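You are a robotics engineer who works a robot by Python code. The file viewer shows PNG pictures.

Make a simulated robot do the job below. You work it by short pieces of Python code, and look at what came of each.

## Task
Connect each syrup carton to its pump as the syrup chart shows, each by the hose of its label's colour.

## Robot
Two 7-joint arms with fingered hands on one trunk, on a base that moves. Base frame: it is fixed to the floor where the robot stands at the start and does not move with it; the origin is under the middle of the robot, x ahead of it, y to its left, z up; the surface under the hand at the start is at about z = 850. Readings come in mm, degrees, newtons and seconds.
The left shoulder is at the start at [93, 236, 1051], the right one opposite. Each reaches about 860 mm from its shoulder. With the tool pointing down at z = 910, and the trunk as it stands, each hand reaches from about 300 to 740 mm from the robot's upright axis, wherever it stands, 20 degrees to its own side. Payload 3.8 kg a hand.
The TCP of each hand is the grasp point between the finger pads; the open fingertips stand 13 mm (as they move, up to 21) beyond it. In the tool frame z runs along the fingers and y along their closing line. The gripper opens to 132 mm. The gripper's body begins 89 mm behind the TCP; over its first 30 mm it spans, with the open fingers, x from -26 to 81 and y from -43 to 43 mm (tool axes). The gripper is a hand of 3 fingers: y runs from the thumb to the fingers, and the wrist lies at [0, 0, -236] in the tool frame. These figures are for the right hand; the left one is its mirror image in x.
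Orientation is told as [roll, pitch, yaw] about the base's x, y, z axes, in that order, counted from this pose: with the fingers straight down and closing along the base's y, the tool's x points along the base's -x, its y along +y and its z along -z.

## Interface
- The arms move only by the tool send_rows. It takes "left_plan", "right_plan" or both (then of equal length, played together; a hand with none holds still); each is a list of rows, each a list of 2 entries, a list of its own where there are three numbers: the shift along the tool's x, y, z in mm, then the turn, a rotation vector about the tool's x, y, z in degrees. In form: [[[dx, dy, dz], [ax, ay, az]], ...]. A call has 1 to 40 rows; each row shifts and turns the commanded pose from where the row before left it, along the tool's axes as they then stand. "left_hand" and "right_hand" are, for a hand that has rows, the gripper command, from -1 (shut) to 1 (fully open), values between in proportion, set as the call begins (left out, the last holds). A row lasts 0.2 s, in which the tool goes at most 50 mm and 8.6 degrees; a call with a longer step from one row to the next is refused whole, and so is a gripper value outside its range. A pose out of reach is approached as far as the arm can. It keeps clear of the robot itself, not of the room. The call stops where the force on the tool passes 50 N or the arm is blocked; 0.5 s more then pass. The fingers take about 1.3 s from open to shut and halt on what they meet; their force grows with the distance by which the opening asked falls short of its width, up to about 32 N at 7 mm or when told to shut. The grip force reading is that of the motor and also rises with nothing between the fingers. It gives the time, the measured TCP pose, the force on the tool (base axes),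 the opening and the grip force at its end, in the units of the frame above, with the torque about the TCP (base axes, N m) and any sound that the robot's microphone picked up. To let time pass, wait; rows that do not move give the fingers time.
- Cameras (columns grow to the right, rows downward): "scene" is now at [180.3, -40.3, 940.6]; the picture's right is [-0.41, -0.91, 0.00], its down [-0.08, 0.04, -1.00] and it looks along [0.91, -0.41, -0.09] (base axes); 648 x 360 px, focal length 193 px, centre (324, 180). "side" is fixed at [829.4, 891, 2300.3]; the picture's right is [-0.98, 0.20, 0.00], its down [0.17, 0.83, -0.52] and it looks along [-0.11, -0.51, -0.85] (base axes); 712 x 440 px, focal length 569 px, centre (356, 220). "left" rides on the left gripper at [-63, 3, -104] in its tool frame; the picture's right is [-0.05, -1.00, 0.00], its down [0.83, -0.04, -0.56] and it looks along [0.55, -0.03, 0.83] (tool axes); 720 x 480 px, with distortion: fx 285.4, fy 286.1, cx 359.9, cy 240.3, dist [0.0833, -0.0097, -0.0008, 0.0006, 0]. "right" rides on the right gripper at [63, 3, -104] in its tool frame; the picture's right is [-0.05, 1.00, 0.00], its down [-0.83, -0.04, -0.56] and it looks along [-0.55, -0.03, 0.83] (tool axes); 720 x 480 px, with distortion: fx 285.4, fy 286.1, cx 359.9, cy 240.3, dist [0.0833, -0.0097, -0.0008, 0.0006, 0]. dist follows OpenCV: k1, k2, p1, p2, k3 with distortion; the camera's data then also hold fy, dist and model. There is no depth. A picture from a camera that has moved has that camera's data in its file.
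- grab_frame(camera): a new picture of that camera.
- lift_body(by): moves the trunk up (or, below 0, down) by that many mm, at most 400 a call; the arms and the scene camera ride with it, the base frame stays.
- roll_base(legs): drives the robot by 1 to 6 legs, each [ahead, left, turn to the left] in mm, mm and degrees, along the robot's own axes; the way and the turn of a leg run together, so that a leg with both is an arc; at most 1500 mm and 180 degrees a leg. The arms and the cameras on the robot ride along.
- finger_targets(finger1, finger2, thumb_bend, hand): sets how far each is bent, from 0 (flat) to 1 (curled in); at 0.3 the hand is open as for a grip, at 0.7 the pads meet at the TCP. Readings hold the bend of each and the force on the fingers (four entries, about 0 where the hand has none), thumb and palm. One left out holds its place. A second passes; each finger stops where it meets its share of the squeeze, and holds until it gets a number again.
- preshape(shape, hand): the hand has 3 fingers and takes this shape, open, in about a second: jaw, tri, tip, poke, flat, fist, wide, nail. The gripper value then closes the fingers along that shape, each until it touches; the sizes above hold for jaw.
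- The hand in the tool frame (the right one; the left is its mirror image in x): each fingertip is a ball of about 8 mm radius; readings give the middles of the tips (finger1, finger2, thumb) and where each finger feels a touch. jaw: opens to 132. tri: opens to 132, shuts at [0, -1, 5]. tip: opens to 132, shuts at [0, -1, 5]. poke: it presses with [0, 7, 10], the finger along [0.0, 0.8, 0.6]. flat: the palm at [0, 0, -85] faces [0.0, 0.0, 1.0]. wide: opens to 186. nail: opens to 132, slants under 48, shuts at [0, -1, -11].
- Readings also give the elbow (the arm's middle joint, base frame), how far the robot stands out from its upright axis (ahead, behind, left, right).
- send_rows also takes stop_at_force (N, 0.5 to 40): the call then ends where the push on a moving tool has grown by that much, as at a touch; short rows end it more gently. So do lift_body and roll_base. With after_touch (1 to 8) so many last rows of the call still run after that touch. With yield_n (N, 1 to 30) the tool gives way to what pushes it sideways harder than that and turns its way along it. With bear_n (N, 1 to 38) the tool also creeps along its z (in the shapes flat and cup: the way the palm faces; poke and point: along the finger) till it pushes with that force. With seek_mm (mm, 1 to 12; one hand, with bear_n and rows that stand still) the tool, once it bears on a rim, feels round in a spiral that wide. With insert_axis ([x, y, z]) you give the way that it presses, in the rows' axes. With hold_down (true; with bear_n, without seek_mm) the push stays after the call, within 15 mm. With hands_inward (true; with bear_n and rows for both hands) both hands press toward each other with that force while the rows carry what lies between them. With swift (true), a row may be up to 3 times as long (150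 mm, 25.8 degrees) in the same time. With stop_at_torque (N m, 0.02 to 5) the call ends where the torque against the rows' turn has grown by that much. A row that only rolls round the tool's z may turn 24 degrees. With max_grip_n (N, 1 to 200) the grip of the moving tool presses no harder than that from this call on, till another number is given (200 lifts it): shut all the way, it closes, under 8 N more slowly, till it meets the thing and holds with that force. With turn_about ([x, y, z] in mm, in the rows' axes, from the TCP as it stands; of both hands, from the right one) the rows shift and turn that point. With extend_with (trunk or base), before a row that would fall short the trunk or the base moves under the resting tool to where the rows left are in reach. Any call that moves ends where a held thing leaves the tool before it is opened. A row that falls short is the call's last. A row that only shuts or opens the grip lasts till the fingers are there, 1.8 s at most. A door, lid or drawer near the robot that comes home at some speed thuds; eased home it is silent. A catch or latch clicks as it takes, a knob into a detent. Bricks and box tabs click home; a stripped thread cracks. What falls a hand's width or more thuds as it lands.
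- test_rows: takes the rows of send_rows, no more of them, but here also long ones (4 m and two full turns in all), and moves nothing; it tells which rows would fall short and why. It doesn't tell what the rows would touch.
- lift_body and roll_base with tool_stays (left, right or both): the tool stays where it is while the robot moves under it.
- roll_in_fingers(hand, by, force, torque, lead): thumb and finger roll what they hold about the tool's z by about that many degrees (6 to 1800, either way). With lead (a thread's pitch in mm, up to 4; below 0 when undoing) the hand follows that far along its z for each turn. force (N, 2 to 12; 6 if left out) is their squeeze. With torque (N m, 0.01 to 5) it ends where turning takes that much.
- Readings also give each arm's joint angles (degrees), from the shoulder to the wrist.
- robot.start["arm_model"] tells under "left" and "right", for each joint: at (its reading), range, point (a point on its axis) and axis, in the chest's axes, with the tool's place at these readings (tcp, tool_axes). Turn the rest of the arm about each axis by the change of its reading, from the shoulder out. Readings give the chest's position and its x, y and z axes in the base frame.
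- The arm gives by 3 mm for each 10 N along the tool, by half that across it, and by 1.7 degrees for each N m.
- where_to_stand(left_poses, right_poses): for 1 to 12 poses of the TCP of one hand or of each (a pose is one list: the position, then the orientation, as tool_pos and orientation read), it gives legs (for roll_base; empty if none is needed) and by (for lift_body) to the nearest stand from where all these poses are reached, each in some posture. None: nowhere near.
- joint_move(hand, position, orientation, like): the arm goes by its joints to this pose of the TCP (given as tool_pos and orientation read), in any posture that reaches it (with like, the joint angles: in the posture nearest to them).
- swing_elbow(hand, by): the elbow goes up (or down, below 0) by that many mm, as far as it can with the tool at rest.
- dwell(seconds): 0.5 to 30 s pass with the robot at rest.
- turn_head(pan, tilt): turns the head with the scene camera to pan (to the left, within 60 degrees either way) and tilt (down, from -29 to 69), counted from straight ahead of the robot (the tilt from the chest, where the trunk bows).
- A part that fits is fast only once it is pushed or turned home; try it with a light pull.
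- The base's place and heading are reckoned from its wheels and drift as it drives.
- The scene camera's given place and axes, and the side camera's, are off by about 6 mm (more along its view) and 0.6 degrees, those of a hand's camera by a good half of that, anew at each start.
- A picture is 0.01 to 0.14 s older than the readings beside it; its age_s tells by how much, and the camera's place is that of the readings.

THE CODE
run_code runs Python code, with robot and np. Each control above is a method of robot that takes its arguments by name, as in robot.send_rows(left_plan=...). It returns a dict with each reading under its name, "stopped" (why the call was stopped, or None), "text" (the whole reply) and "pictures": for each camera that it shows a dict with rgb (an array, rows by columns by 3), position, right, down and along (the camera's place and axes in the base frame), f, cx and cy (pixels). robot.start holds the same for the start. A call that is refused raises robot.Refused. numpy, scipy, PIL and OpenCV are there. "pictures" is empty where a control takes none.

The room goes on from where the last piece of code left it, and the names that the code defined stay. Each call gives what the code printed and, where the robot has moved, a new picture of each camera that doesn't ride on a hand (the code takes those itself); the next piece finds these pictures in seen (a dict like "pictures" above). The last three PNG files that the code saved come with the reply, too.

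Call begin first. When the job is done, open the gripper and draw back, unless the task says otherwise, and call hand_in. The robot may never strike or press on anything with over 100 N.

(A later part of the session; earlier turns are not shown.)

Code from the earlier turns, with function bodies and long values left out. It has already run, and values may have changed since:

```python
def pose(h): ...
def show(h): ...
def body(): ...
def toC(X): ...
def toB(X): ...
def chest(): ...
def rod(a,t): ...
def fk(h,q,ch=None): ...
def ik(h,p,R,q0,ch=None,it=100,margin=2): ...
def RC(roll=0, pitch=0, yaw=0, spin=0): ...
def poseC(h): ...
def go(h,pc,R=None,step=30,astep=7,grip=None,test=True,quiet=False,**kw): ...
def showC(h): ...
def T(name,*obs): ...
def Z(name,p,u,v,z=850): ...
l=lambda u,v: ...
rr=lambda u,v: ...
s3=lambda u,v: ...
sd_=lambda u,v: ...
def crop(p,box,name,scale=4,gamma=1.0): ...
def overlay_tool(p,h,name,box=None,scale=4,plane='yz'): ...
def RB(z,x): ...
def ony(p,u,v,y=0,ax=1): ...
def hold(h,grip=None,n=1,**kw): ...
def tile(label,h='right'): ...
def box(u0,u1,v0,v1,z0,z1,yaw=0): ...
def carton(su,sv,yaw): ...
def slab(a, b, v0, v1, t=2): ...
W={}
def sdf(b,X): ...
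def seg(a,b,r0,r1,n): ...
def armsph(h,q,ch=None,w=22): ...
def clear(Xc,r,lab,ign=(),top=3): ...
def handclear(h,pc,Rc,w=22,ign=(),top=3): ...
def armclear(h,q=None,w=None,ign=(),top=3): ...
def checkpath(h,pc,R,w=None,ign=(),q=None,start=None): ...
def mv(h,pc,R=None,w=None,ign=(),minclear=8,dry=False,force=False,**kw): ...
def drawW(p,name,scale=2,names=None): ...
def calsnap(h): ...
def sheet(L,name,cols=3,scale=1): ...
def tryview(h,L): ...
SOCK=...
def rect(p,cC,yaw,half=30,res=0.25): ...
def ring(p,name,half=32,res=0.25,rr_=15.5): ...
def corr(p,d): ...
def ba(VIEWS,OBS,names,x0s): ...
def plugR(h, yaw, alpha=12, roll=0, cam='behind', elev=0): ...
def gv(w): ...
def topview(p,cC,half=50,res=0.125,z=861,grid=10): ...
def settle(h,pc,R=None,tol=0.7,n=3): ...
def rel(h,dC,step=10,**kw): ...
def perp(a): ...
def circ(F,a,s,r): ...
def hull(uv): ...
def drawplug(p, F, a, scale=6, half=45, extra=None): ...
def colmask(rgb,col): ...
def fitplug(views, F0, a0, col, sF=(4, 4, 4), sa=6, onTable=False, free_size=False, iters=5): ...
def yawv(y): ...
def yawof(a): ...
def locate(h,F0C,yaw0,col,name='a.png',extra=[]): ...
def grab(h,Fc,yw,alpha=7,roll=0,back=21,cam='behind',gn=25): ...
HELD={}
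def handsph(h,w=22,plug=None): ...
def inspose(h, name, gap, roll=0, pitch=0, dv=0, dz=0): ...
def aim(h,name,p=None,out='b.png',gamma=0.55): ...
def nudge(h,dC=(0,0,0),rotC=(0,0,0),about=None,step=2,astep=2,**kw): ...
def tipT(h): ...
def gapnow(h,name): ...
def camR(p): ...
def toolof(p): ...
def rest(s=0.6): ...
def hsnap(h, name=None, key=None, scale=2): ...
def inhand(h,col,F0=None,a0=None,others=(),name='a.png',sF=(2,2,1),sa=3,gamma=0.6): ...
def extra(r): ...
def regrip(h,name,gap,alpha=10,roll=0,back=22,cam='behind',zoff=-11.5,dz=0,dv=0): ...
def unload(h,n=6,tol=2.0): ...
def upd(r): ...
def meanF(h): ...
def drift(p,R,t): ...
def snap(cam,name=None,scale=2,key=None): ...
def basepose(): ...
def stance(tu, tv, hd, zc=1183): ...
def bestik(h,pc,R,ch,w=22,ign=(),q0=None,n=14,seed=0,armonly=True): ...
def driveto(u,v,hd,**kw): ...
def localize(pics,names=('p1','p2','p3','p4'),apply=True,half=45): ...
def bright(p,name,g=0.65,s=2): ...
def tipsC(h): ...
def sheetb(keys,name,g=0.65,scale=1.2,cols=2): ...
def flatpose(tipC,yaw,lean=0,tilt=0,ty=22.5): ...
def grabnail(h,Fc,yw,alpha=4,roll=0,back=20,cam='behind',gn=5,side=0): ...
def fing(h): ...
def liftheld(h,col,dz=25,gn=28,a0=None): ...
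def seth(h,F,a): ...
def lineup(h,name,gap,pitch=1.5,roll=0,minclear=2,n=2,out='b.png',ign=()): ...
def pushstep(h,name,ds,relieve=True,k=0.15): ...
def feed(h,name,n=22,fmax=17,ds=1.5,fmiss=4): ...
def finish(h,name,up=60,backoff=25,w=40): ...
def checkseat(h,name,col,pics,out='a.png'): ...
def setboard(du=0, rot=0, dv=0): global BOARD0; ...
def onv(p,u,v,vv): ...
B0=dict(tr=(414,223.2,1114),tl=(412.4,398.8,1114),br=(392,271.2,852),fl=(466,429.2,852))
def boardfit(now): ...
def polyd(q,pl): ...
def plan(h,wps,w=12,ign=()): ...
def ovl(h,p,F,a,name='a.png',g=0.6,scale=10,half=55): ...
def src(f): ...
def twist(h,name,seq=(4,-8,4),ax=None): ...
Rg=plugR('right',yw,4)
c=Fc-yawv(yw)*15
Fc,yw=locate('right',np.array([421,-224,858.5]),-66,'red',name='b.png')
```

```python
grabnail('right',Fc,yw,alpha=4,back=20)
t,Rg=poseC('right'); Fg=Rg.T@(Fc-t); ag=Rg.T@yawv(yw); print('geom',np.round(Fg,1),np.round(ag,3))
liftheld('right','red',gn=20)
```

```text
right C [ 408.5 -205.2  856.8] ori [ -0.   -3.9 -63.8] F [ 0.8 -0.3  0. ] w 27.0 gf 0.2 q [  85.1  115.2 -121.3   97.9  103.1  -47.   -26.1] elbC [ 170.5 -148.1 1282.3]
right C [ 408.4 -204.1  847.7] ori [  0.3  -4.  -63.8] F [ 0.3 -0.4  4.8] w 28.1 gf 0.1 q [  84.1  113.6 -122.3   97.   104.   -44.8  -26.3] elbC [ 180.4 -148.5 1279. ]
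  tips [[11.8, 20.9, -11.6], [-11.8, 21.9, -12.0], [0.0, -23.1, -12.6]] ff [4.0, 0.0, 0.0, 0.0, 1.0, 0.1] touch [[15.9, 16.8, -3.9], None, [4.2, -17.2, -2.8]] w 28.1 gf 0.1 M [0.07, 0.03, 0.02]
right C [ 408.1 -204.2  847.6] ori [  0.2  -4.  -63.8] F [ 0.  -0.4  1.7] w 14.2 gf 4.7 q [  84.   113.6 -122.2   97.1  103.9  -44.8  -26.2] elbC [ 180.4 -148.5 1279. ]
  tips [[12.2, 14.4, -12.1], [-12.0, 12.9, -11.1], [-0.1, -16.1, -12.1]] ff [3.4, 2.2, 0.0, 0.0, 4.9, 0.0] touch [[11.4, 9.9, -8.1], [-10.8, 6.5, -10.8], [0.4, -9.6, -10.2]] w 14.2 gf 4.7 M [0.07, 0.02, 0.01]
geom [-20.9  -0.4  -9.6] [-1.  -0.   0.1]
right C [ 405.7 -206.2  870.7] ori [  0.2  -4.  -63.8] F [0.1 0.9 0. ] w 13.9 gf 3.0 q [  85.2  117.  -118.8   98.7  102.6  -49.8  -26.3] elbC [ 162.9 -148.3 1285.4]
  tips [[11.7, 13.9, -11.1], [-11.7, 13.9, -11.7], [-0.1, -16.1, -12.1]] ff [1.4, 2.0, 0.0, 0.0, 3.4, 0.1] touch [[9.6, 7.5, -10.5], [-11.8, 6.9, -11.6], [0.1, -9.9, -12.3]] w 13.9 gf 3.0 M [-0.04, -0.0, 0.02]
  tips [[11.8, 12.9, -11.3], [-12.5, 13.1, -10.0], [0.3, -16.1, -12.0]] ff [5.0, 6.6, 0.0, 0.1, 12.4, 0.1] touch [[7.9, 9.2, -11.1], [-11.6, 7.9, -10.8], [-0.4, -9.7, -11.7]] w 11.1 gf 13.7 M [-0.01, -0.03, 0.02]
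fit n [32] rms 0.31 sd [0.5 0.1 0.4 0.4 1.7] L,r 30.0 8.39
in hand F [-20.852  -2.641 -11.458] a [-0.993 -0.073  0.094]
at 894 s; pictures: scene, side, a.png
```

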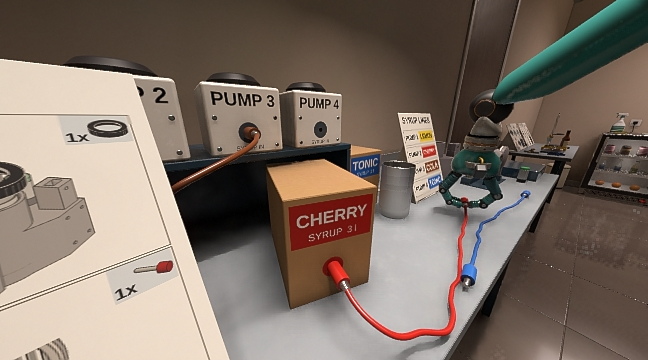

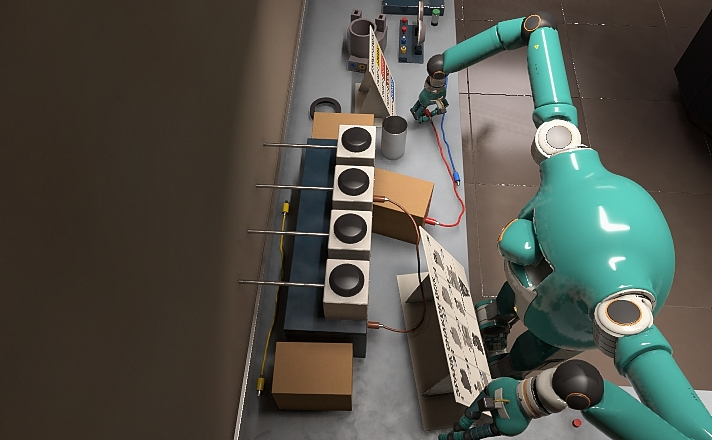

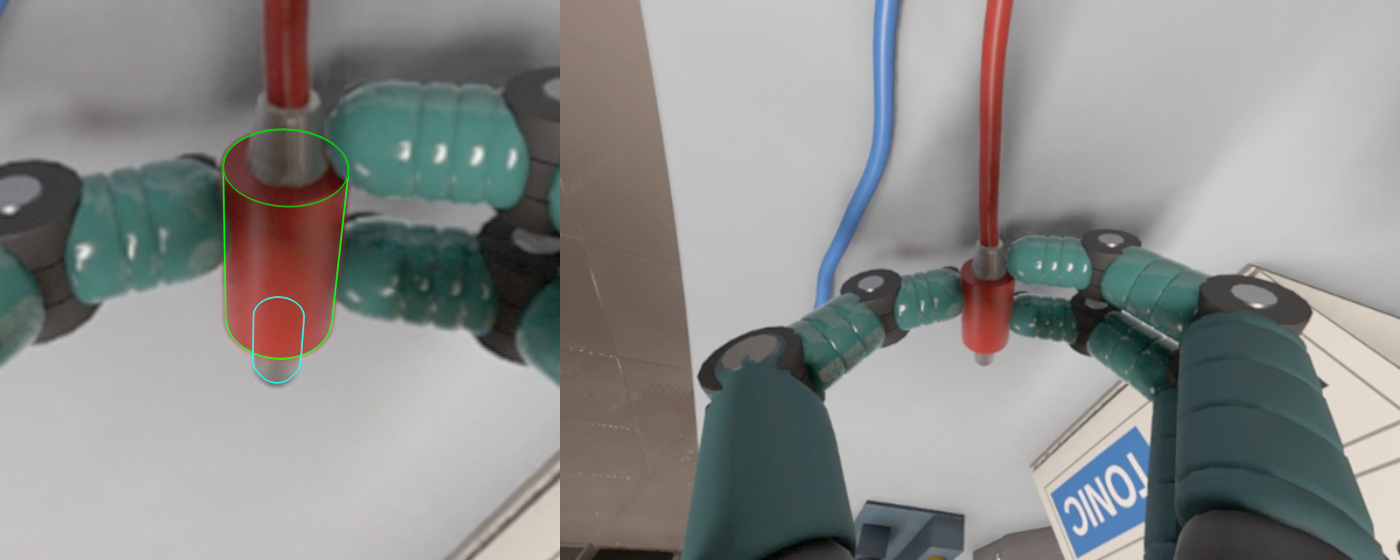

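```python
wps=[([425,-215,960],plugR('right',-64,8)),([432,-175,1100],plugR('right',-60,20)),([455,-55,1235],plugR('right',-40,35))]
for pc,R in wps: mv('right',pc,R,w=12,step=20,stop_at_force=4)
fing('right')
```

```text
check [(37.1, 'counter', 'finger', np.float64(0.17)), (53.8, 'cup', 'finger', np.float64(0.67)), (69.2, 'schart', 'finger', np.float64(0.17))] 0.0 
right C [ 427.3 -213.9  961.6] ori [ -0.   -8.2 -64.1] F [-0.1  0.2  0. ] w 11.0 gf 14.4 q [  88.3  123.1 -104.9  100.5   98.2  -65.8  -24. ] elbC [ 131.4 -145.9 1293.1]
  check [(62.7, 'cup', 'finger', np.float64(0.11)), (84.6, 'schart', 'finger', np.float64(0.11)), (91.8, 'schartback', 'finger', np.float64(0.11))] 0.0 
right C [ 433.2 -175.6 1098.7] ori [ -0.3 -19.8 -60. ] F [ 0.2  0.8 -0.9] w 11.2 gf 14.3 q [ 97.4 129.  -85.8 113.1  89.6 -88.1 -16.8] elbC [  99.  -146.5 1294.1]
  check [(127.4, 'schart', 'finger', np.float64(0.08)), (135.8, 'cup', 'finger', np.float64(0.08)), (165.8, 'pump4', 'finger', np.float64(0.92))] 0.0 
right C [ 455.9  -54.7 1234.9] ori [ -0.  -35.1 -40.1] F [-0.8 -0.3 -0.9] w 11.0 gf 13.7 q [ 104.8  119.8  -61.3  125.    91.1 -104.8  -15.8] elbC [ 147.5 -145.1 1309.1]
  tips [[11.8, 12.9, -11.3], [-12.0, 12.6, -10.6], [0.3, -16.1, -12.0]] ff [5.8, 6.3, 0.1, 0.1, 12.4, 0.0] touch [[8.1, 9.1, -10.8], [-11.1, 6.8, -11.3], [-1.2, -9.4, -11.8]] w 11.0 gf 13.7 M [-0.01, -0.01, -0.01]
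at 913 s; pictures: scene, side
```

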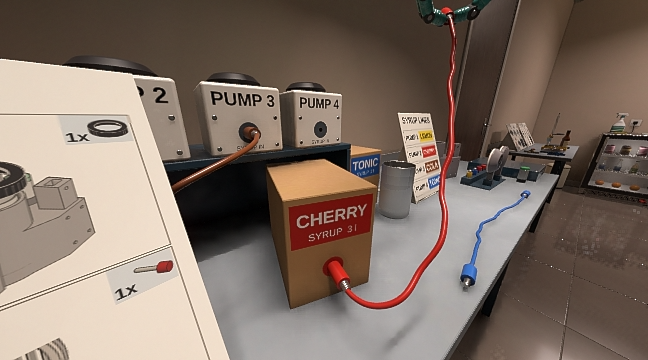

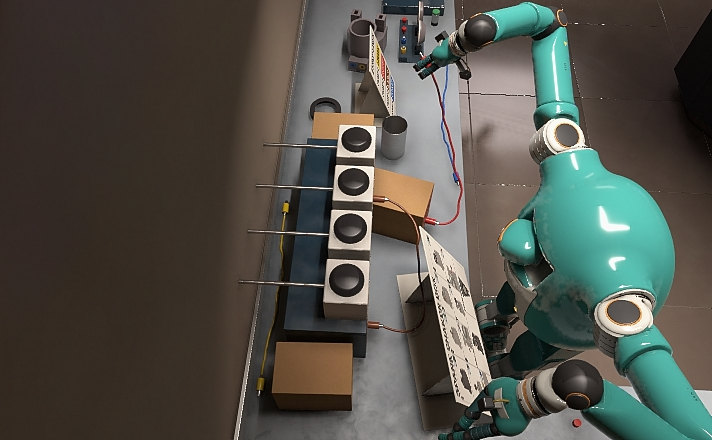

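```python
wps=[([495,150,1280],plugR('right',0,35)),([505,300,1230],plugR('right',25,20)),([505,345,1150],plugR('right',35,10))]
plan('right',wps+[([508,362,1085],plugR('right',30,6)),([520,380,1056],plugR('right',12,6)),inspose('right','p2',22,0,1)])
for pc,R in wps: mv('right',pc,R,w=12,step=25,stop_at_force=4)
upd(robot.turn_head(pan=-25,tilt=8))
d=snap('side',None,2,'d1'); crop(d,(340,130,520,310),'a.png',scale=5,gamma=0.8)
```

```text
[ 495  150 1280] ([(152.3, 'dome4', 'finger', np.float64(0.43)), (155.3, 'pump4', 'finger', np.float64(0.29)), (170.6, 'dome3', 'finger', np.float64(1.0))], np.float64(0.0), array([ 112.6,   95. ,  -54.5,  122.4,  101.4, -100.7,  -25.7]))
[ 505  300 1230] ([(106.9, 'dome3', 'thumb', np.float64(1.0)), (114.7, 'pump3', 'thumb', np.float64(1.0)), (122.4, 'board', 'finger', np.float64(1.0))], np.float64(0.0), array([111. ,  70. , -58.5, 110.9, 106.5, -97.7, -35.8]))
[ 505  345 1150] ([(42.2, 'board', 'finger', np.float64(1.0)), (49.9, 'pump3', 'thumb', np.float64(1.0)), (54.5, 'pump2', 'thumb', np.float64(1.0))], np.float64(0.0), array([105.3,  59.9, -63.4, 107.7, 105.4, -95.4, -42.4]))
[ 508  362 1085] ([(6.9, 'board', 'finger', np.float64(1.0)), (33.3, 'pump3', 'thumb', np.float64(1.0)), (40.1, 'pump2', 'thumb', np.float64(1.0))], np.float64(0.0), array([101.2,  54.8, -68.3, 107.1, 101.1, -92.2, -35.9]))
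[ 520  380 1056] ([(11.9, 'board', 'finger', np.float64(0.25)), (34.5, 'pump3', 'thumb', np.float64(0.25)), (39.2, 'pump2', 'thumb', np.float64(0.75))], np.float64(0.2), array([100.9,  50.3, -72.2, 103.9,  97.5, -90.3, -17.6]))
[ 534.  391. 1051.] ([(20.8, 'board', 'cam', np.float64(1.0)), (24.1, 'pump2', 'finger', np.float64(1.0)), (36.1, 'shelftop', 'finger', np.float64(1.0))], np.float64(0.3), array([101.6,  47.2, -73.7,  99.5,  96.3, -90.5, -11.4]))
  check [(152.3, 'dome4', 'finger', np.float64(0.43)), (155.3, 'pump4', 'finger', np.float64(0.29)), (170.6, 'dome3', 'finger', np.float64(1.0))] 0.0 
right C [ 494.6  152.7 1279.5] ori [  0.2 -35.4   0.1] F [ 0.8 -0.1  0. ] w 11.1 gf 13.5 q [113.2  94.9 -56.4 123.  101.  -99.5 -25.4] elbC [ 266.7 -101.7 1339.5]
  check [(106.9, 'dome3', 'thumb', np.float64(1.0)), (114.7, 'pump3', 'thumb', np.float64(1.0)), (122.4, 'board', 'finger', np.float64(1.0))] 0.0 
right C [ 506.8  300.1 1230. ] ori [  0.1 -19.6  24.8] F [ 0.2 -0.6 -1.3] w 11.1 gf 14.5 q [110.9  69.9 -59.9 110.2 106.7 -97.  -36.4] elbC [ 371.1   -7.  1341.9]
  check [(42.2, 'board', 'finger', np.float64(1.0)), (49.9, 'pump3', 'thumb', np.float64(1.0)), (54.5, 'pump2', 'thumb', np.float64(1.0))] 0.0 
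right C [ 501.2  341.1 1148.3] ori [ -0.3 -10.1  34.7] F [-0.2  0.3 -0.7] w 11.1 gf 14.0 q [106.7  61.1 -65.2 109.  105.9 -94.1 -41.9] elbC [ 409.7   33.8 1315.1]
at 935 s; pictures: scene, side, a.png
```

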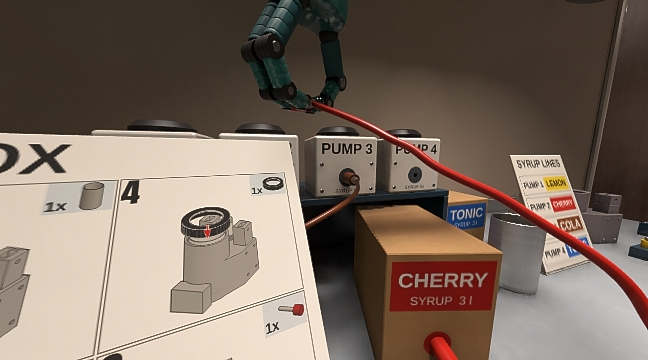

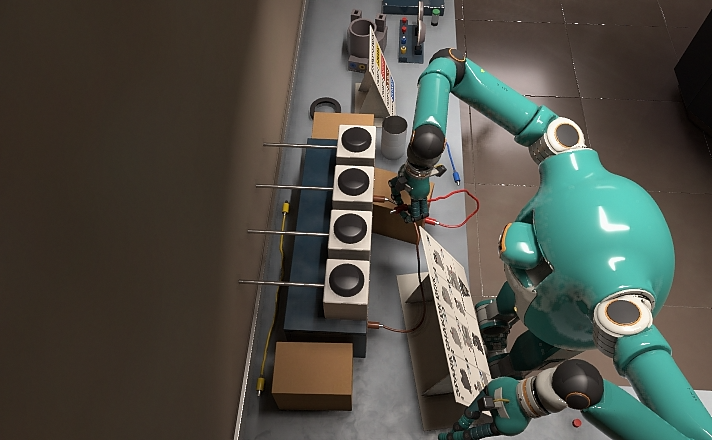

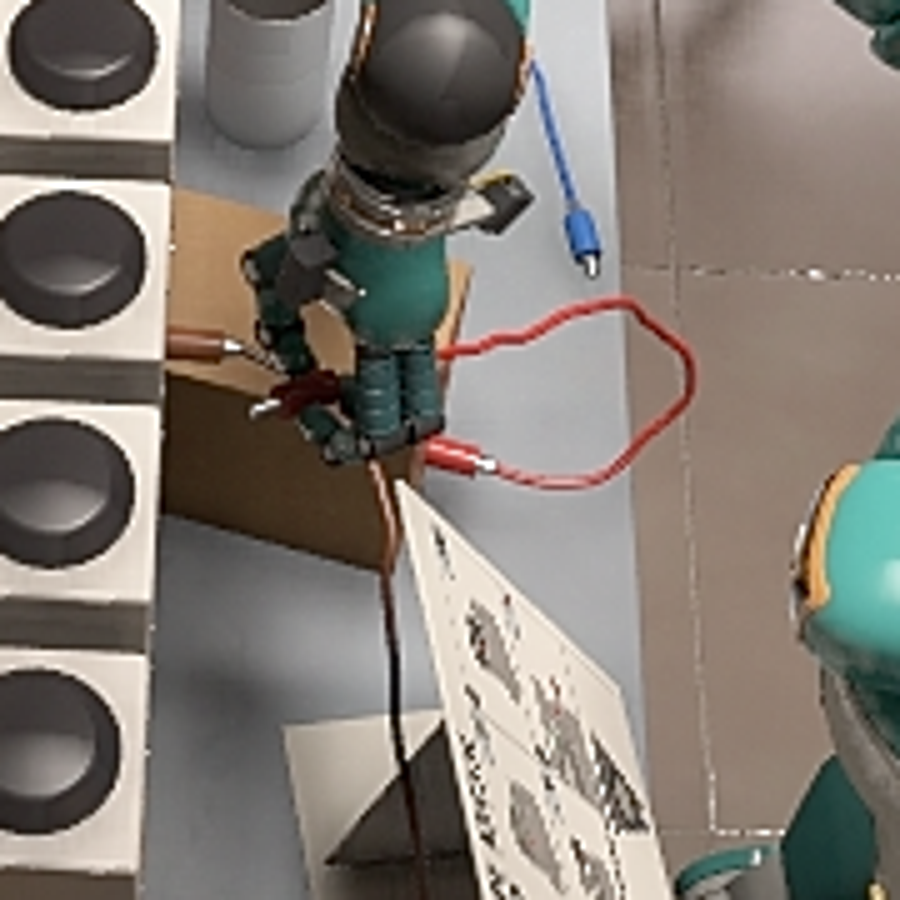

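```python
H0=HELD['right']
inhand('right','red',F0=H0[0].copy(),a0=H0[1].copy(),name='c.png',sF=(2,2,0.5))
H=HELD['right']; print(H)
assert np.linalg.norm(H[0]-H0[0])<4 and np.linalg.norm(H[1]-H0[1])<0.1
mv('right',[520,360,1095],plugR('right',24,6),w=12,step=10,stop_at_force=3)
mv('right',[526,380,1058],plugR('right',13,6),w=12,step=8,stop_at_force=3)
lineup('right','p2',21,pitch=0.5)
fing('right')
d=snap('side',None,2,'d1'); crop(d,(340,130,520,310),'a.png',scale=5,gamma=0.8)
```

```text
fit n [26] rms 0.8 sd [0.5 0.2 0.4 0.7 2.1] L,r 30.0 8.37
in hand F [-21.578  -3.256 -11.339] a [-0.991 -0.105  0.078]
(array([-21.6,  -3.3, -11.3]), array([-1. , -0.1,  0.1]))
  check [(19.6, 'board', 'finger', np.float64(0.67)), (27.2, 'pump3', 'thumb', np.float64(1.0)), (33.7, 'pump2', 'thumb', np.float64(1.0))] 0.0 
right C [ 521.7  363.2 1096.8] ori [ 0.1 -5.8 24.2] F [0.3 0.3 0.6] w 11.1 gf 13.8 q [103.9  54.3 -70.9 103.  102.5 -91.9 -33.1] elbC [ 426.7   65.1 1294. ]
  check [(28.7, 'pump3', 'thumb', np.float64(0.5)), (29.0, 'board', 'cam', np.float64(1.0)), (31.5, 'pump2', 'thumb', np.float64(0.5))] 0.0 
right C [ 524.9  376.5 1057.4] ori [ 0.3 -6.2 13. ] F [-0.8 -0.3  0.3] w 11.1 gf 13.7 q [101.7  51.  -73.7 103.   98.3 -88.9 -20.1] elbC [ 437.3   79.7 1277.7]
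ring X [ 576.   388.8 1065. ] r 15.35 inl 0.90; socket-tip: along 7.0 left -3.2 up 0.8; plug yaw err -0.0 pitch 0.5
ring X [ 576.1  388.3 1065. ] r 15.38 inl 0.82; socket-tip: along 6.6 left -0.1 up -0.6; plug yaw err -0.1 pitch 0.5
  tips [[11.8, 11.7, -11.9], [-12.0, 12.6, -10.6], [0.3, -16.1, -12.0]] ff [5.9, 6.2, 0.0, 0.0, 12.0, 0.0] touch [[7.0, 8.6, -10.8], [-11.2, 6.3, -11.3], [-0.8, -10.1, -12.4]] w 11.0 gf 13.9 M [0.02, -0.01, 0.04]
at 944 s; pictures: scene, side, c.png, b.png, a.png
```

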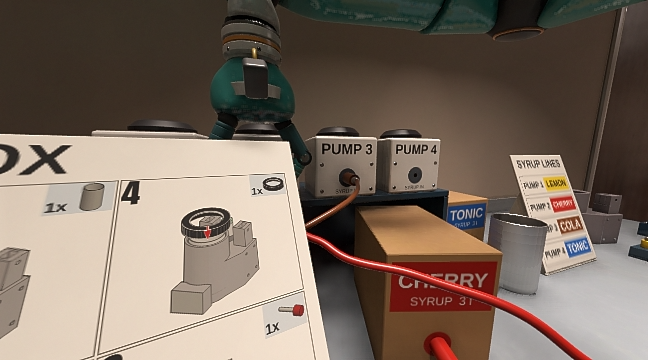

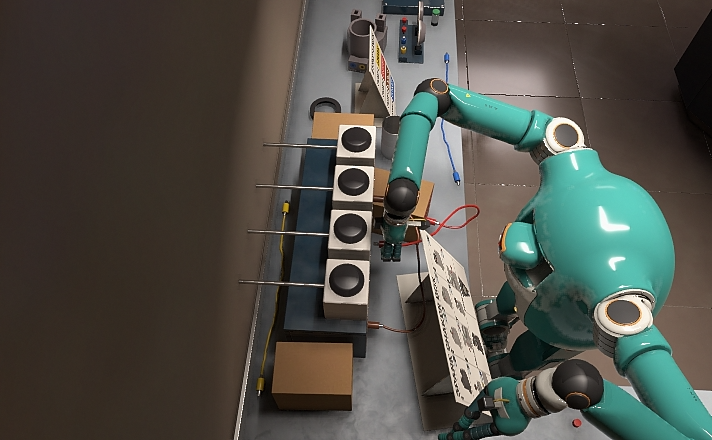

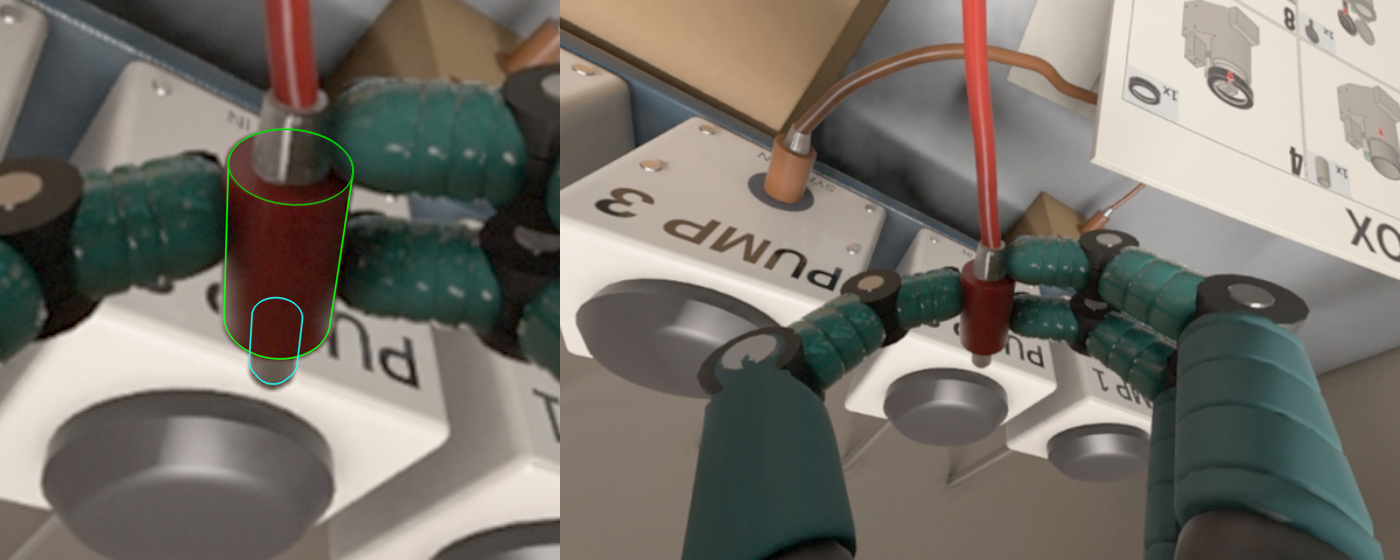

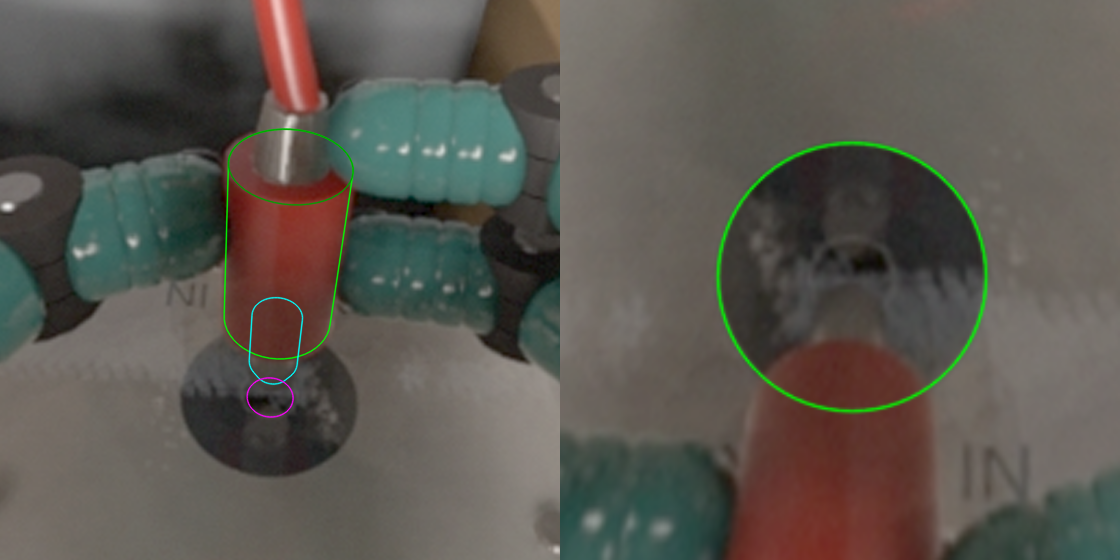

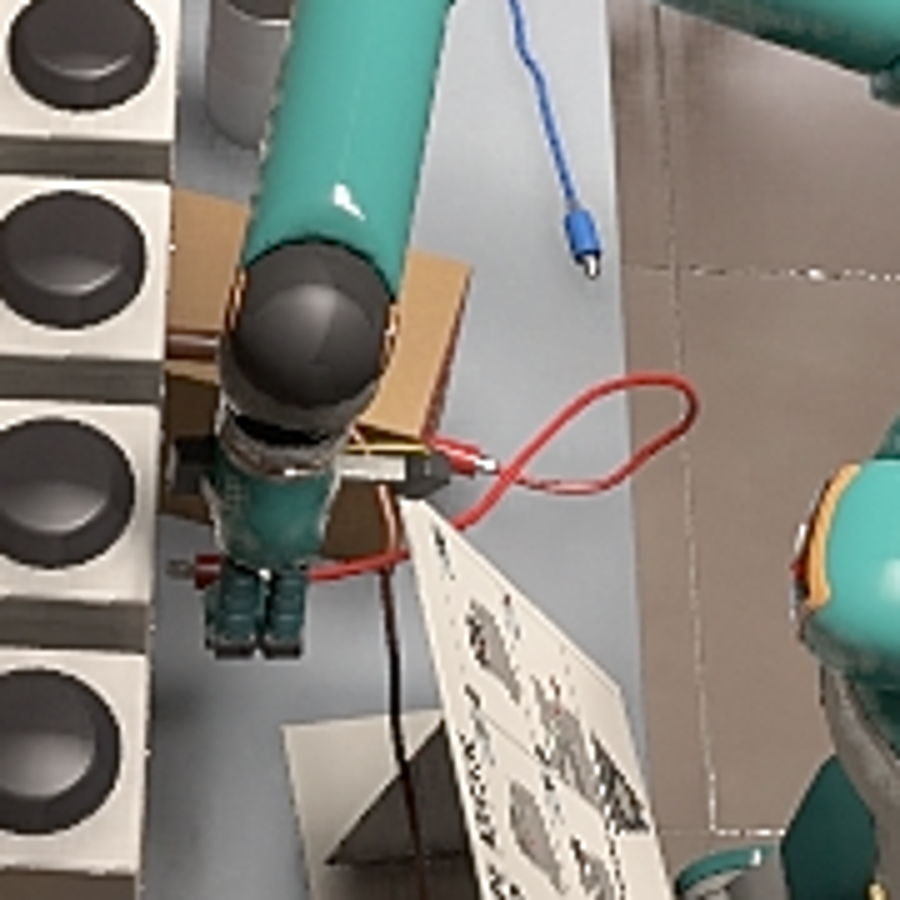

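```python
SOCK['p2']=(np.array([576.0,388.4,1064.9]),0)
res=feed('right','p2',n=8,fmax=7); print(res)
hold('right',-1,2,max_grip_n=28); fing('right')
p=hsnap('right',None,'c4'); crop(p,(300,190,440,350),'a.png',scale=6,gamma=0.7)
if res!='rim':
    res=feed('right','p2',n=14,fmax=18); print(res)
    if res=='limit': res=twist('right','p2',seq=(3,-6,6,-3))
p=hsnap('right',None,'c4'); crop(p,(300,190,440,350),'b.png',scale=6,gamma=0.7)
print(res)
```

```text
gap 18.6 l 0.2 u -1.4 | F 0.2 l -0.2 u 0.1 | w 11.0 M [0.01, 0.0, 0.01]
  gap 16.8 l -0.9 u -1.7 | F -0.5 l -0.3 u -0.4 | w 11.0 M [-0.01, -0.01, 0.04]
  gap 15.3 l 1.0 u -1.4 | F 0.2 l 0.1 u -0.1 | w 11.0 M [0.0, -0.01, 0.05]
  gap 13.6 l 0.3 u -1.2 | F -0.0 l 0.0 u -0.1 | w 11.0 M [-0.0, 0.01, 0.0]
  gap 12.4 l 1.2 u -1.2 | F -0.2 l 0.3 u -0.3 | w 11.0 M [-0.02, -0.04, 0.04]
  gap 11.5 l -0.1 u -1.3 | F -1.8 l 0.9 u -0.8 | w 10.8 M [-0.02, 0.03, 0.04]
  gap 10.9 l 1.2 u -1.4 | F -3.0 l 1.4 u -1.5 | w 10.8 M [-0.01, -0.01, 0.05]
  gap 8.4 l -0.4 u -0.3 | F -4.0 l 0.6 u -0.8 | w 10.8 M [-0.01, -0.02, 0.0]
None
  tips [[11.8, 11.7, -11.9], [-12.1, 12.0, -9.7], [-0.1, -13.9, -13.5]] ff [11.8, 13.9, 0.0, 0.0, 24.6, 0.0] touch [[6.8, 9.0, -11.9], [-10.9, 7.3, -11.3], [-1.8, -8.5, -12.1]] w 9.7 gf 28.2 M [-0.01, -0.03, 0.05]
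  gap 6.1 l 0.5 u -1.6 | F -3.3 l 1.6 u -0.8 | w 9.7 M [-0.02, -0.06, 0.04]
  gap 5.7 l 0.0 u -1.4 | F -4.1 l 0.2 u -0.9 | w 9.6 M [-0.03, -0.05, 0.0]
  gap 6.1 l -0.6 u -0.4 | F -6.7 l -0.3 u -0.6 | w 9.6 M [-0.06, -0.08, 0.0]
  gap 5.7 l -1.2 u -0.7 | F -8.1 l -0.3 u -0.8 | w 9.6 M [-0.03, -0.09, 0.0]
  gap 3.8 l 0.2 u -2.2 | F -10.4 l -0.2 u -1.0 | w 9.6 M [0.02, -0.07, 0.03]
  gap 3.8 l -1.7 u -1.6 | F -12.4 l -1.3 u -0.6 | w 9.6 M [0.03, -0.16, 0.01]
HEARD: snap
  gap 0.1 l -0.6 u -2.4 | F -8.2 l -0.2 u -1.0 | w 9.6 M [0.01, -0.07, 0.02]
SNAP
snap
snap
at 962 s; pictures: scene, side, a.png, b.png
```

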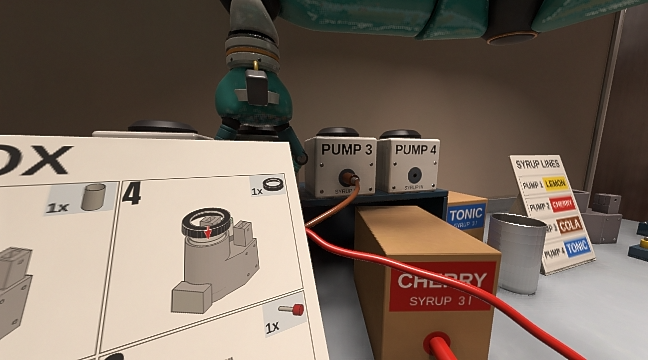

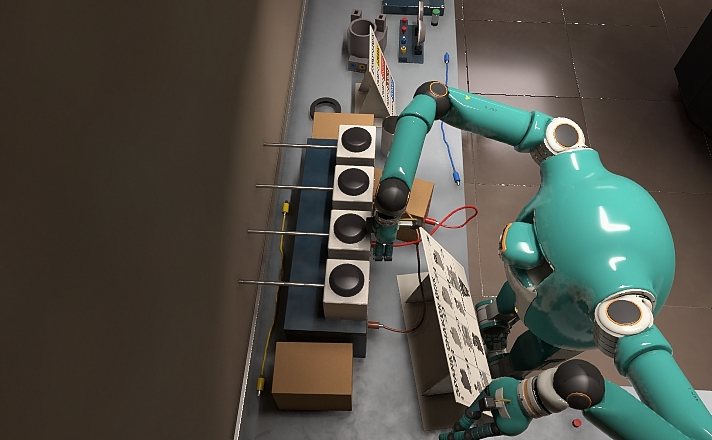

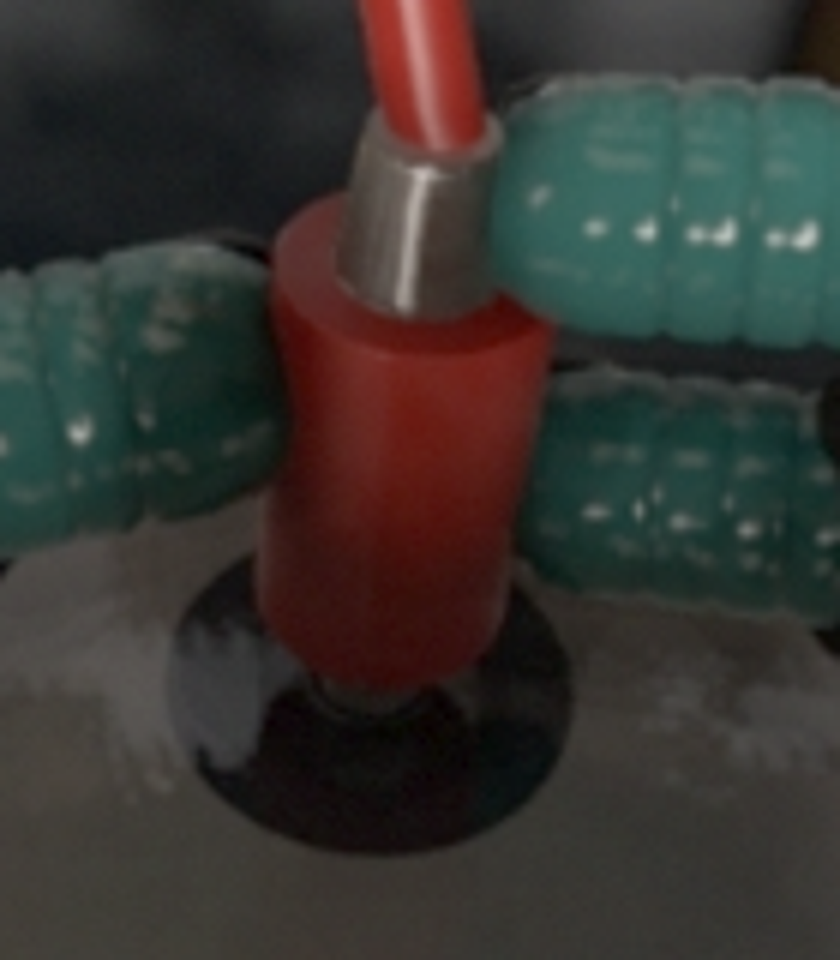

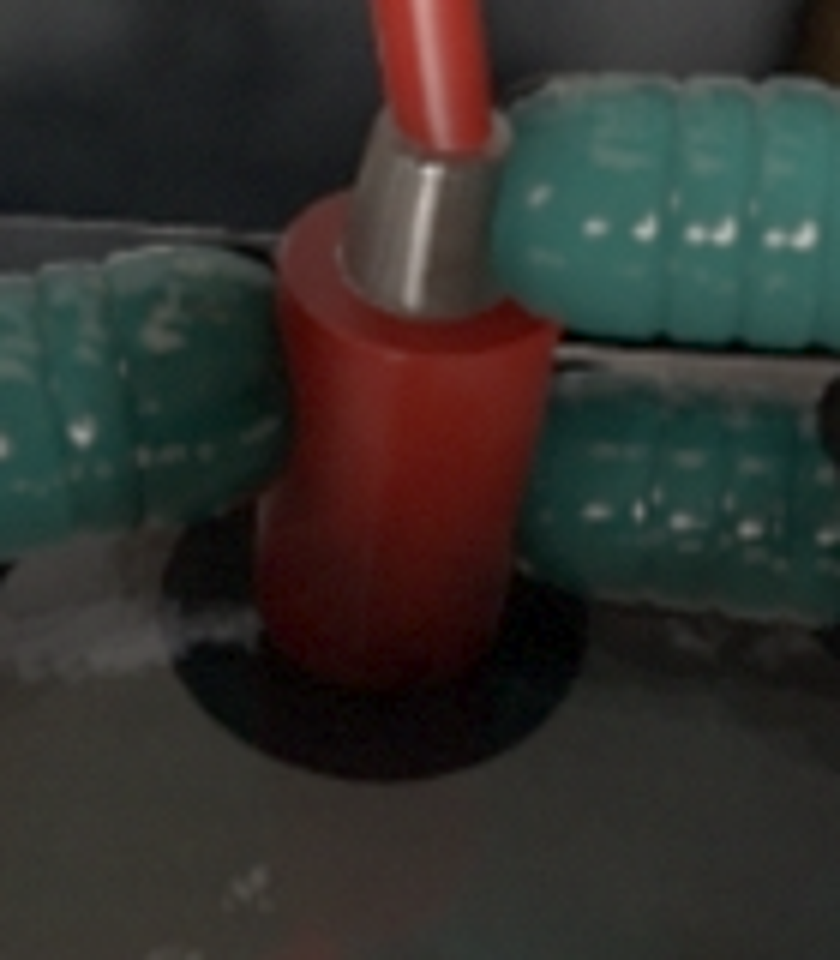

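```python
pushstep('right','p2',1.2)
unload('right')
hold('right',gv(38),5)
nudge('right',(-8,0,3),step=3,quiet=True,stop_at_force=4)
nudge('right',(-10,0,32),step=5,quiet=True,stop_at_force=4)
rest(0.5); showC('right'); print(armclear('right'))
p=hsnap('right',None,'c5'); crop(p,(280,130,460,330),'a.png',scale=5,gamma=0.7)
mv('right',[530,385,1190],plugR('right',0,12),w=38,step=15,stop_at_force=4)
rest(0.5)
d=snap('side',None,2,'d1'); crop(d,(360,200,520,440),'b.png',scale=5,gamma=0.8)
src(boardfit); src(setboard); print(B0)
```

```text
gap -0.4 l -0.6 u -2.3 | F -10.3 l -0.1 u -0.4 | w 9.6 M [-0.01, -0.09, 0.0]
unloaded [-0.9 -0.1 -0.3]
right C [ 536.4  389.4 1086.6] ori [-1.  -5.   6.1] F [-0.2  0.7 -0.4] w 38.2 gf 0.1 q [106.   47.4 -73.6  95.6 101.3 -93.4 -15.9] elbC [ 437.4  101.2 1295.4]
[(24.4, 'pump2', 'finger'), (30.2, 'pump3', 'thumb'), (34.0, 'pump1', 'finger')]
  check [(24.7, 'pump2', 'finger', np.float64(0.17)), (35.1, 'pump3', 'thumb', np.float64(0.17)), (36.9, 'pump1', 'finger', np.float64(0.17))] 0.3 
right C [ 530.3  383.8 1191.2] ori [  0.2 -11.7  -0.3] F [-0.1 -0.2  0.6] w 38.2 gf 0.1 q [116.1  50.3 -70.7  94.  104.9 -99.3 -10.2] elbC [ 416.9  101.7 1351.8]
A B c0 np array + NULL|self now k to L3 k toC + NULL onz + NULL SD B0 k BINARY_SUBSCR INTRINSIC_LIST_TO_TUPLE None 2 BINARY_SLICE to L2 k A np array + NULL|self now k to L7 k toC + NULL onz + NULL SD now, k BINARY_SUBSCR B0 k BINARY_SUBSCR 2 BINARY_SUBSCR INTRINSIC_LIST_TO_TUPLE None 2 BINARY_SLICE to L6 k B np array + NULL|self 416 561.0 c0 A B c0 <code object f at 0x7f9b05e73b90, file "code80", line 5> closure f least_squares + NULL f np zeros + NULL|self 3 s print + NULL 'board du,dv,rot' s x 'res' s fun setboard + NULL s x 0 BINARY_SUBSCR s x 2 BINARY_SUBSCR s x 1 BINARY_SUBSCR s x RETURN_VALUE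 k k Rot from_euler + NULL|self 'z' x 2 BINARY_SUBSCR True ('degrees', as_matrix + NULL|self None 2 None 2 BINARY_SUBSCR Rz A c0 - Rz T @ c0 + x None 2 BINARY_SLICE + B - ravel + NULL|self RETURN_VALUE
'BOARD0' globals + NULL to L5 ('board', 'boardbase', 'ribR', 'ribL', 'rib2R', 'rib2L' k to L3 k, k W k BINARY_SUBSCR to L2 k BOARD0 Rot from_euler + NULL|self 'z' rot True ('degrees', as_matrix + NULL|self Rz np array + NULL|self (416, 561, 0.0 c0 BOARD0 items + NULL|self to L7 k c, R hf, Rz c, c0 - @ c0 + du, dv 0 + Rz, R @ hf W k to L6 None k
{'tr': (414, 223.2, 1114), 'tl': (412.4, 398.8, 1114), 'br': (392, 271.2, 852), 'fl': (466, 429.2, 852)}
at 976 s; pictures: scene, side, a.png, b.png
```

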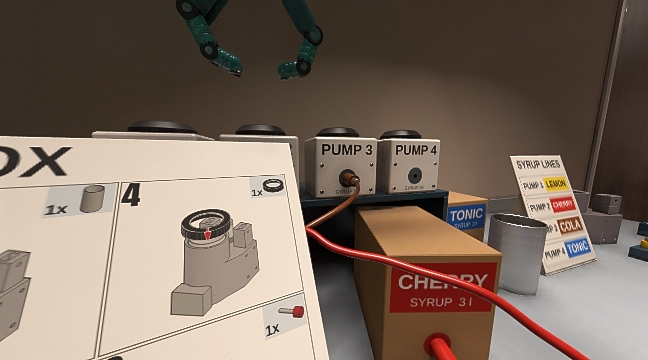

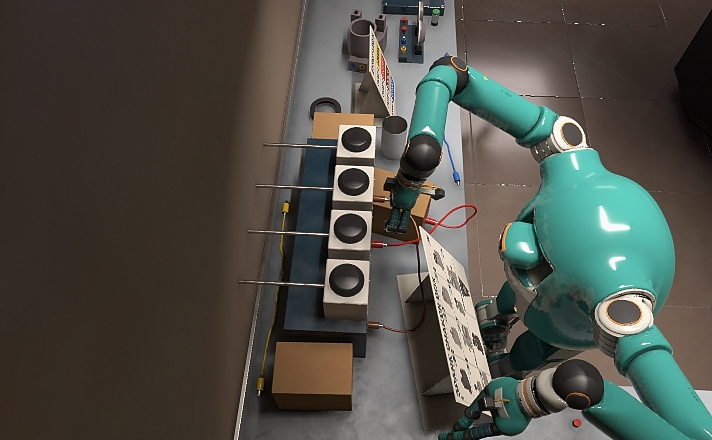

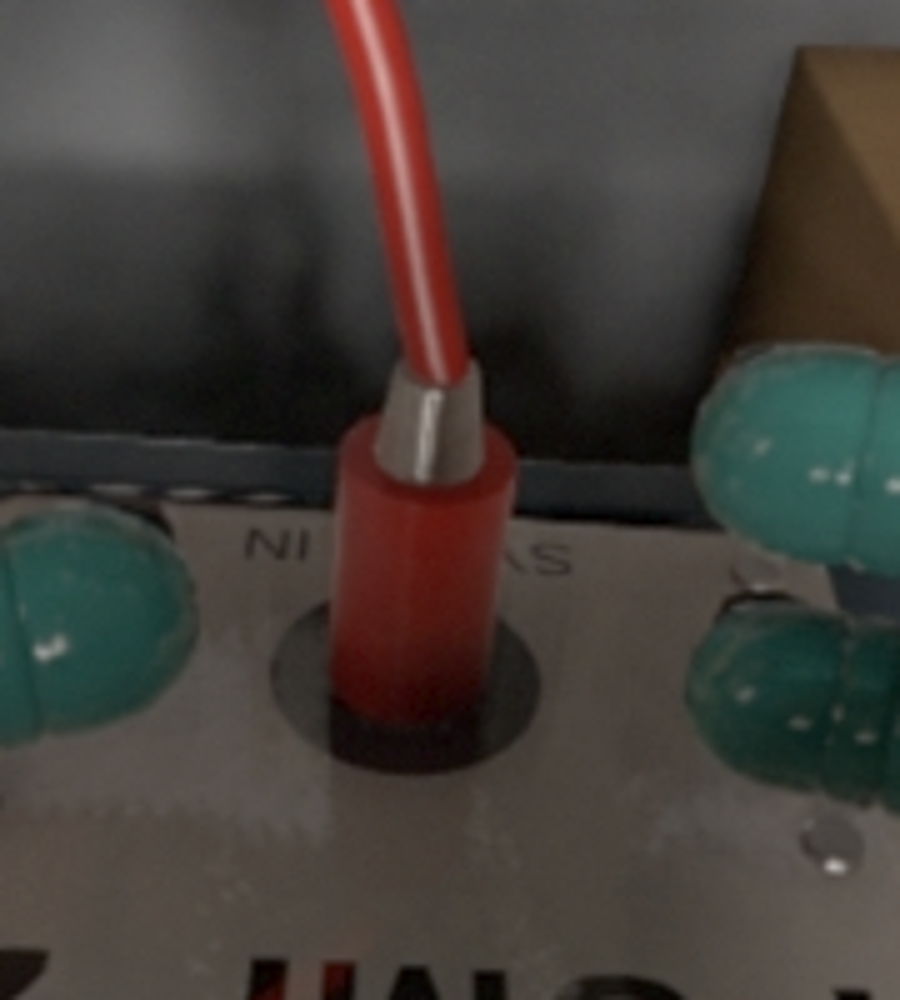

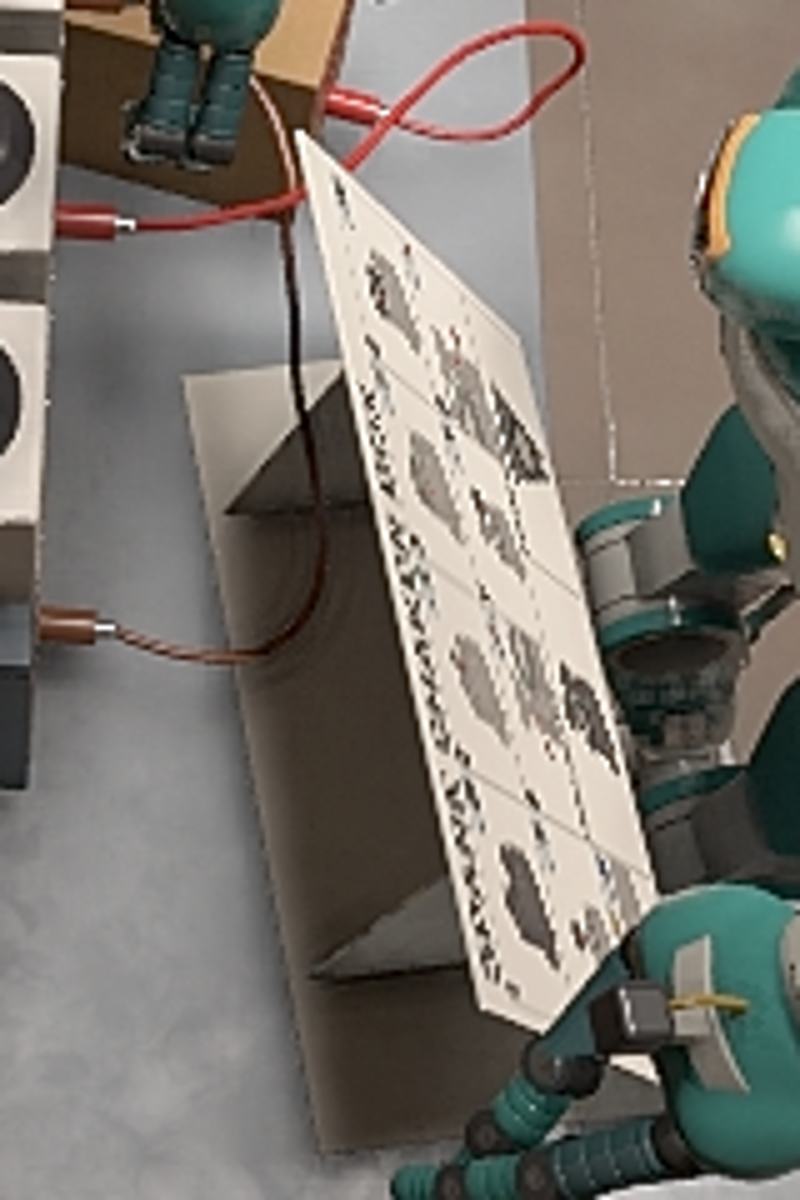

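```python
boardfit(dict(tr=(419.8,226.2),tl=(456.2,401.6),br=(397,275.6)))
mv('right',[480,200,1260],plugR('right',0,30),w=38,step=40)
mv('right',[430,30,1270],plugR('right',-10,45),w=38,step=40)
src(driveto); src(stance)
```

```text
board du,dv,rot [-51.1  -6.3  10.3] res [ 0.3 -0.8  0.1 -0.1 -0.4  0.9]
  check [(70.7, 'dome2', 'finger', np.float64(0.08)), (77.9, 'pump2', 'finger', np.float64(0.08)), (82.6, 'dome3', 'thumb', np.float64(0.08))] 0.3 
right C [ 480.3  201.2 1258.8] ori [  0.1 -30.    0.4] F [0.4 0.2 0.3] w 38.2 gf 0.1 q [ 118.3   87.1  -60.4  123.6  105.1 -101.4  -16.3] elbC [ 302.4  -69.5 1350.5]
  check [(157.1, 'dome3', 'finger', np.float64(0.09)), (160.0, 'dome4', 'thumb', np.float64(0.09)), (163.2, 'pump3', 'finger', np.float64(0.09))] 0.0 
right C [ 431.6   31.4 1272.8] ori [ -0.  -45.2 -10.3] F [-0.8 -0.   0.2] w 38.2 gf 0.1 q [118.4 125.  -59.7 136.5 100.4 -94.3 -32.6] elbC [ 116.7 -150.6 1288.8]
basepose + NULL bu, bv bh legs hd, bh - dh abs + NULL dh 0.3 bool(> to L1 legs append + NULL|self 0 0 float + NULL dh Rot from_euler + NULL|self 'z' hd True ('degrees', apply + NULL|self u, bu - v, bv - 0 dd np hypot dd None 2 BINARY_SLICE 2 bool(> to L2 legs append + NULL|self float + NULL dd 0 BINARY_SUBSCR float + NULL dd 1 BINARY_SUBSCR 0 print + NULL 'legs' np round + NULL|self legs 1 tolist + NULL|self upd + NULL robot roll_base ( 'legs' legs kw r print + NULL np array + NULL|self basepose + NULL r RETURN_VALUE
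np array + NULL|self tu, tv 0 65 yawv + NULL hd * + ax C Rot from_euler + NULL|self 'z' hd True ('degrees', as_matrix + NULL|self @ Rz np interp + NULL|self zc 1050 1183 46 -17.6 x np interp + NULL|self zc 1050 1183 29 7 pit ax toB + NULL ax Rz, x 0 zc @ + Rz Rot from_euler + NULL|self 'y' pit True ('degrees', as_matrix + NULL|self @ RETURN_VALUE
at 980 s; pictures: scene, side
```

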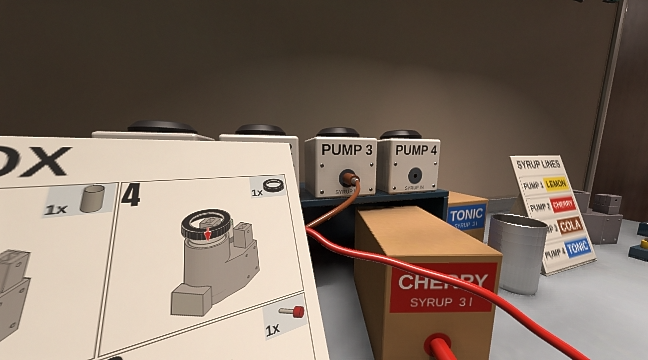

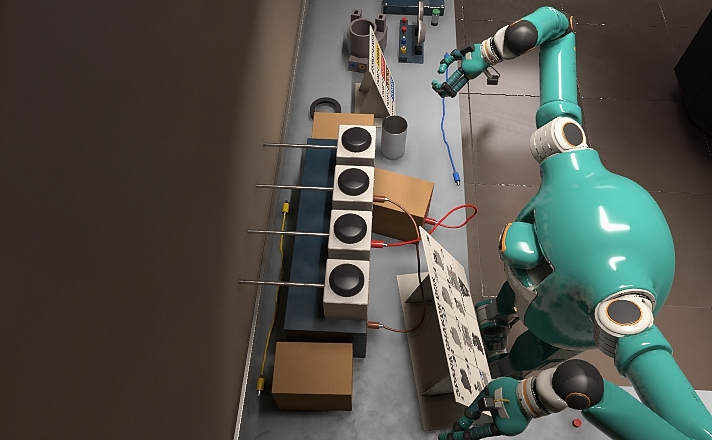

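```python
bu,bv,bh=basepose()
driveto(bu-200,bv-10,bh)
upd(robot.turn_head(pan=35,tilt=15))
print(W['sidestuff'],W['board'])
showC('left')
d=snap('side',None,2,'d1'); crop(d,(380,280,712,440),'b.png',scale=4,gamma=0.8)
s=snap('scene','a.png',2,'s1')
```

```text
legs [[-199.2, 20.5, 0.0]]
[-123.5  378.9    8.9]
(array([-275.,  985.,  905.]), array([[1., 0., 0.],
       [0., 1., 0.],
       [0., 0., 1.]]), array([425., 265.,  55.])) (array([346.1, 552.3, 982. ]), array([[ 0.5, -0.2, -0.8],
       [ 0.1,  1. , -0.2],
       [ 0.9,  0. ,  0.5]]), array([152.8, 211. ,   2. ]))
left C [ 224.   841.8 1279.5] ori [ -0.1 -45.1  10. ] F [ 0.1 -0.2  0.6] w 0.2 gf 0.1 q [ 84.1 113.8 -40.6 117.2 -79.8  75.7 -54.3] elbC [-189.7  916.2 1312.1]
at 984 s; pictures: scene, side, b.png, a.png
```

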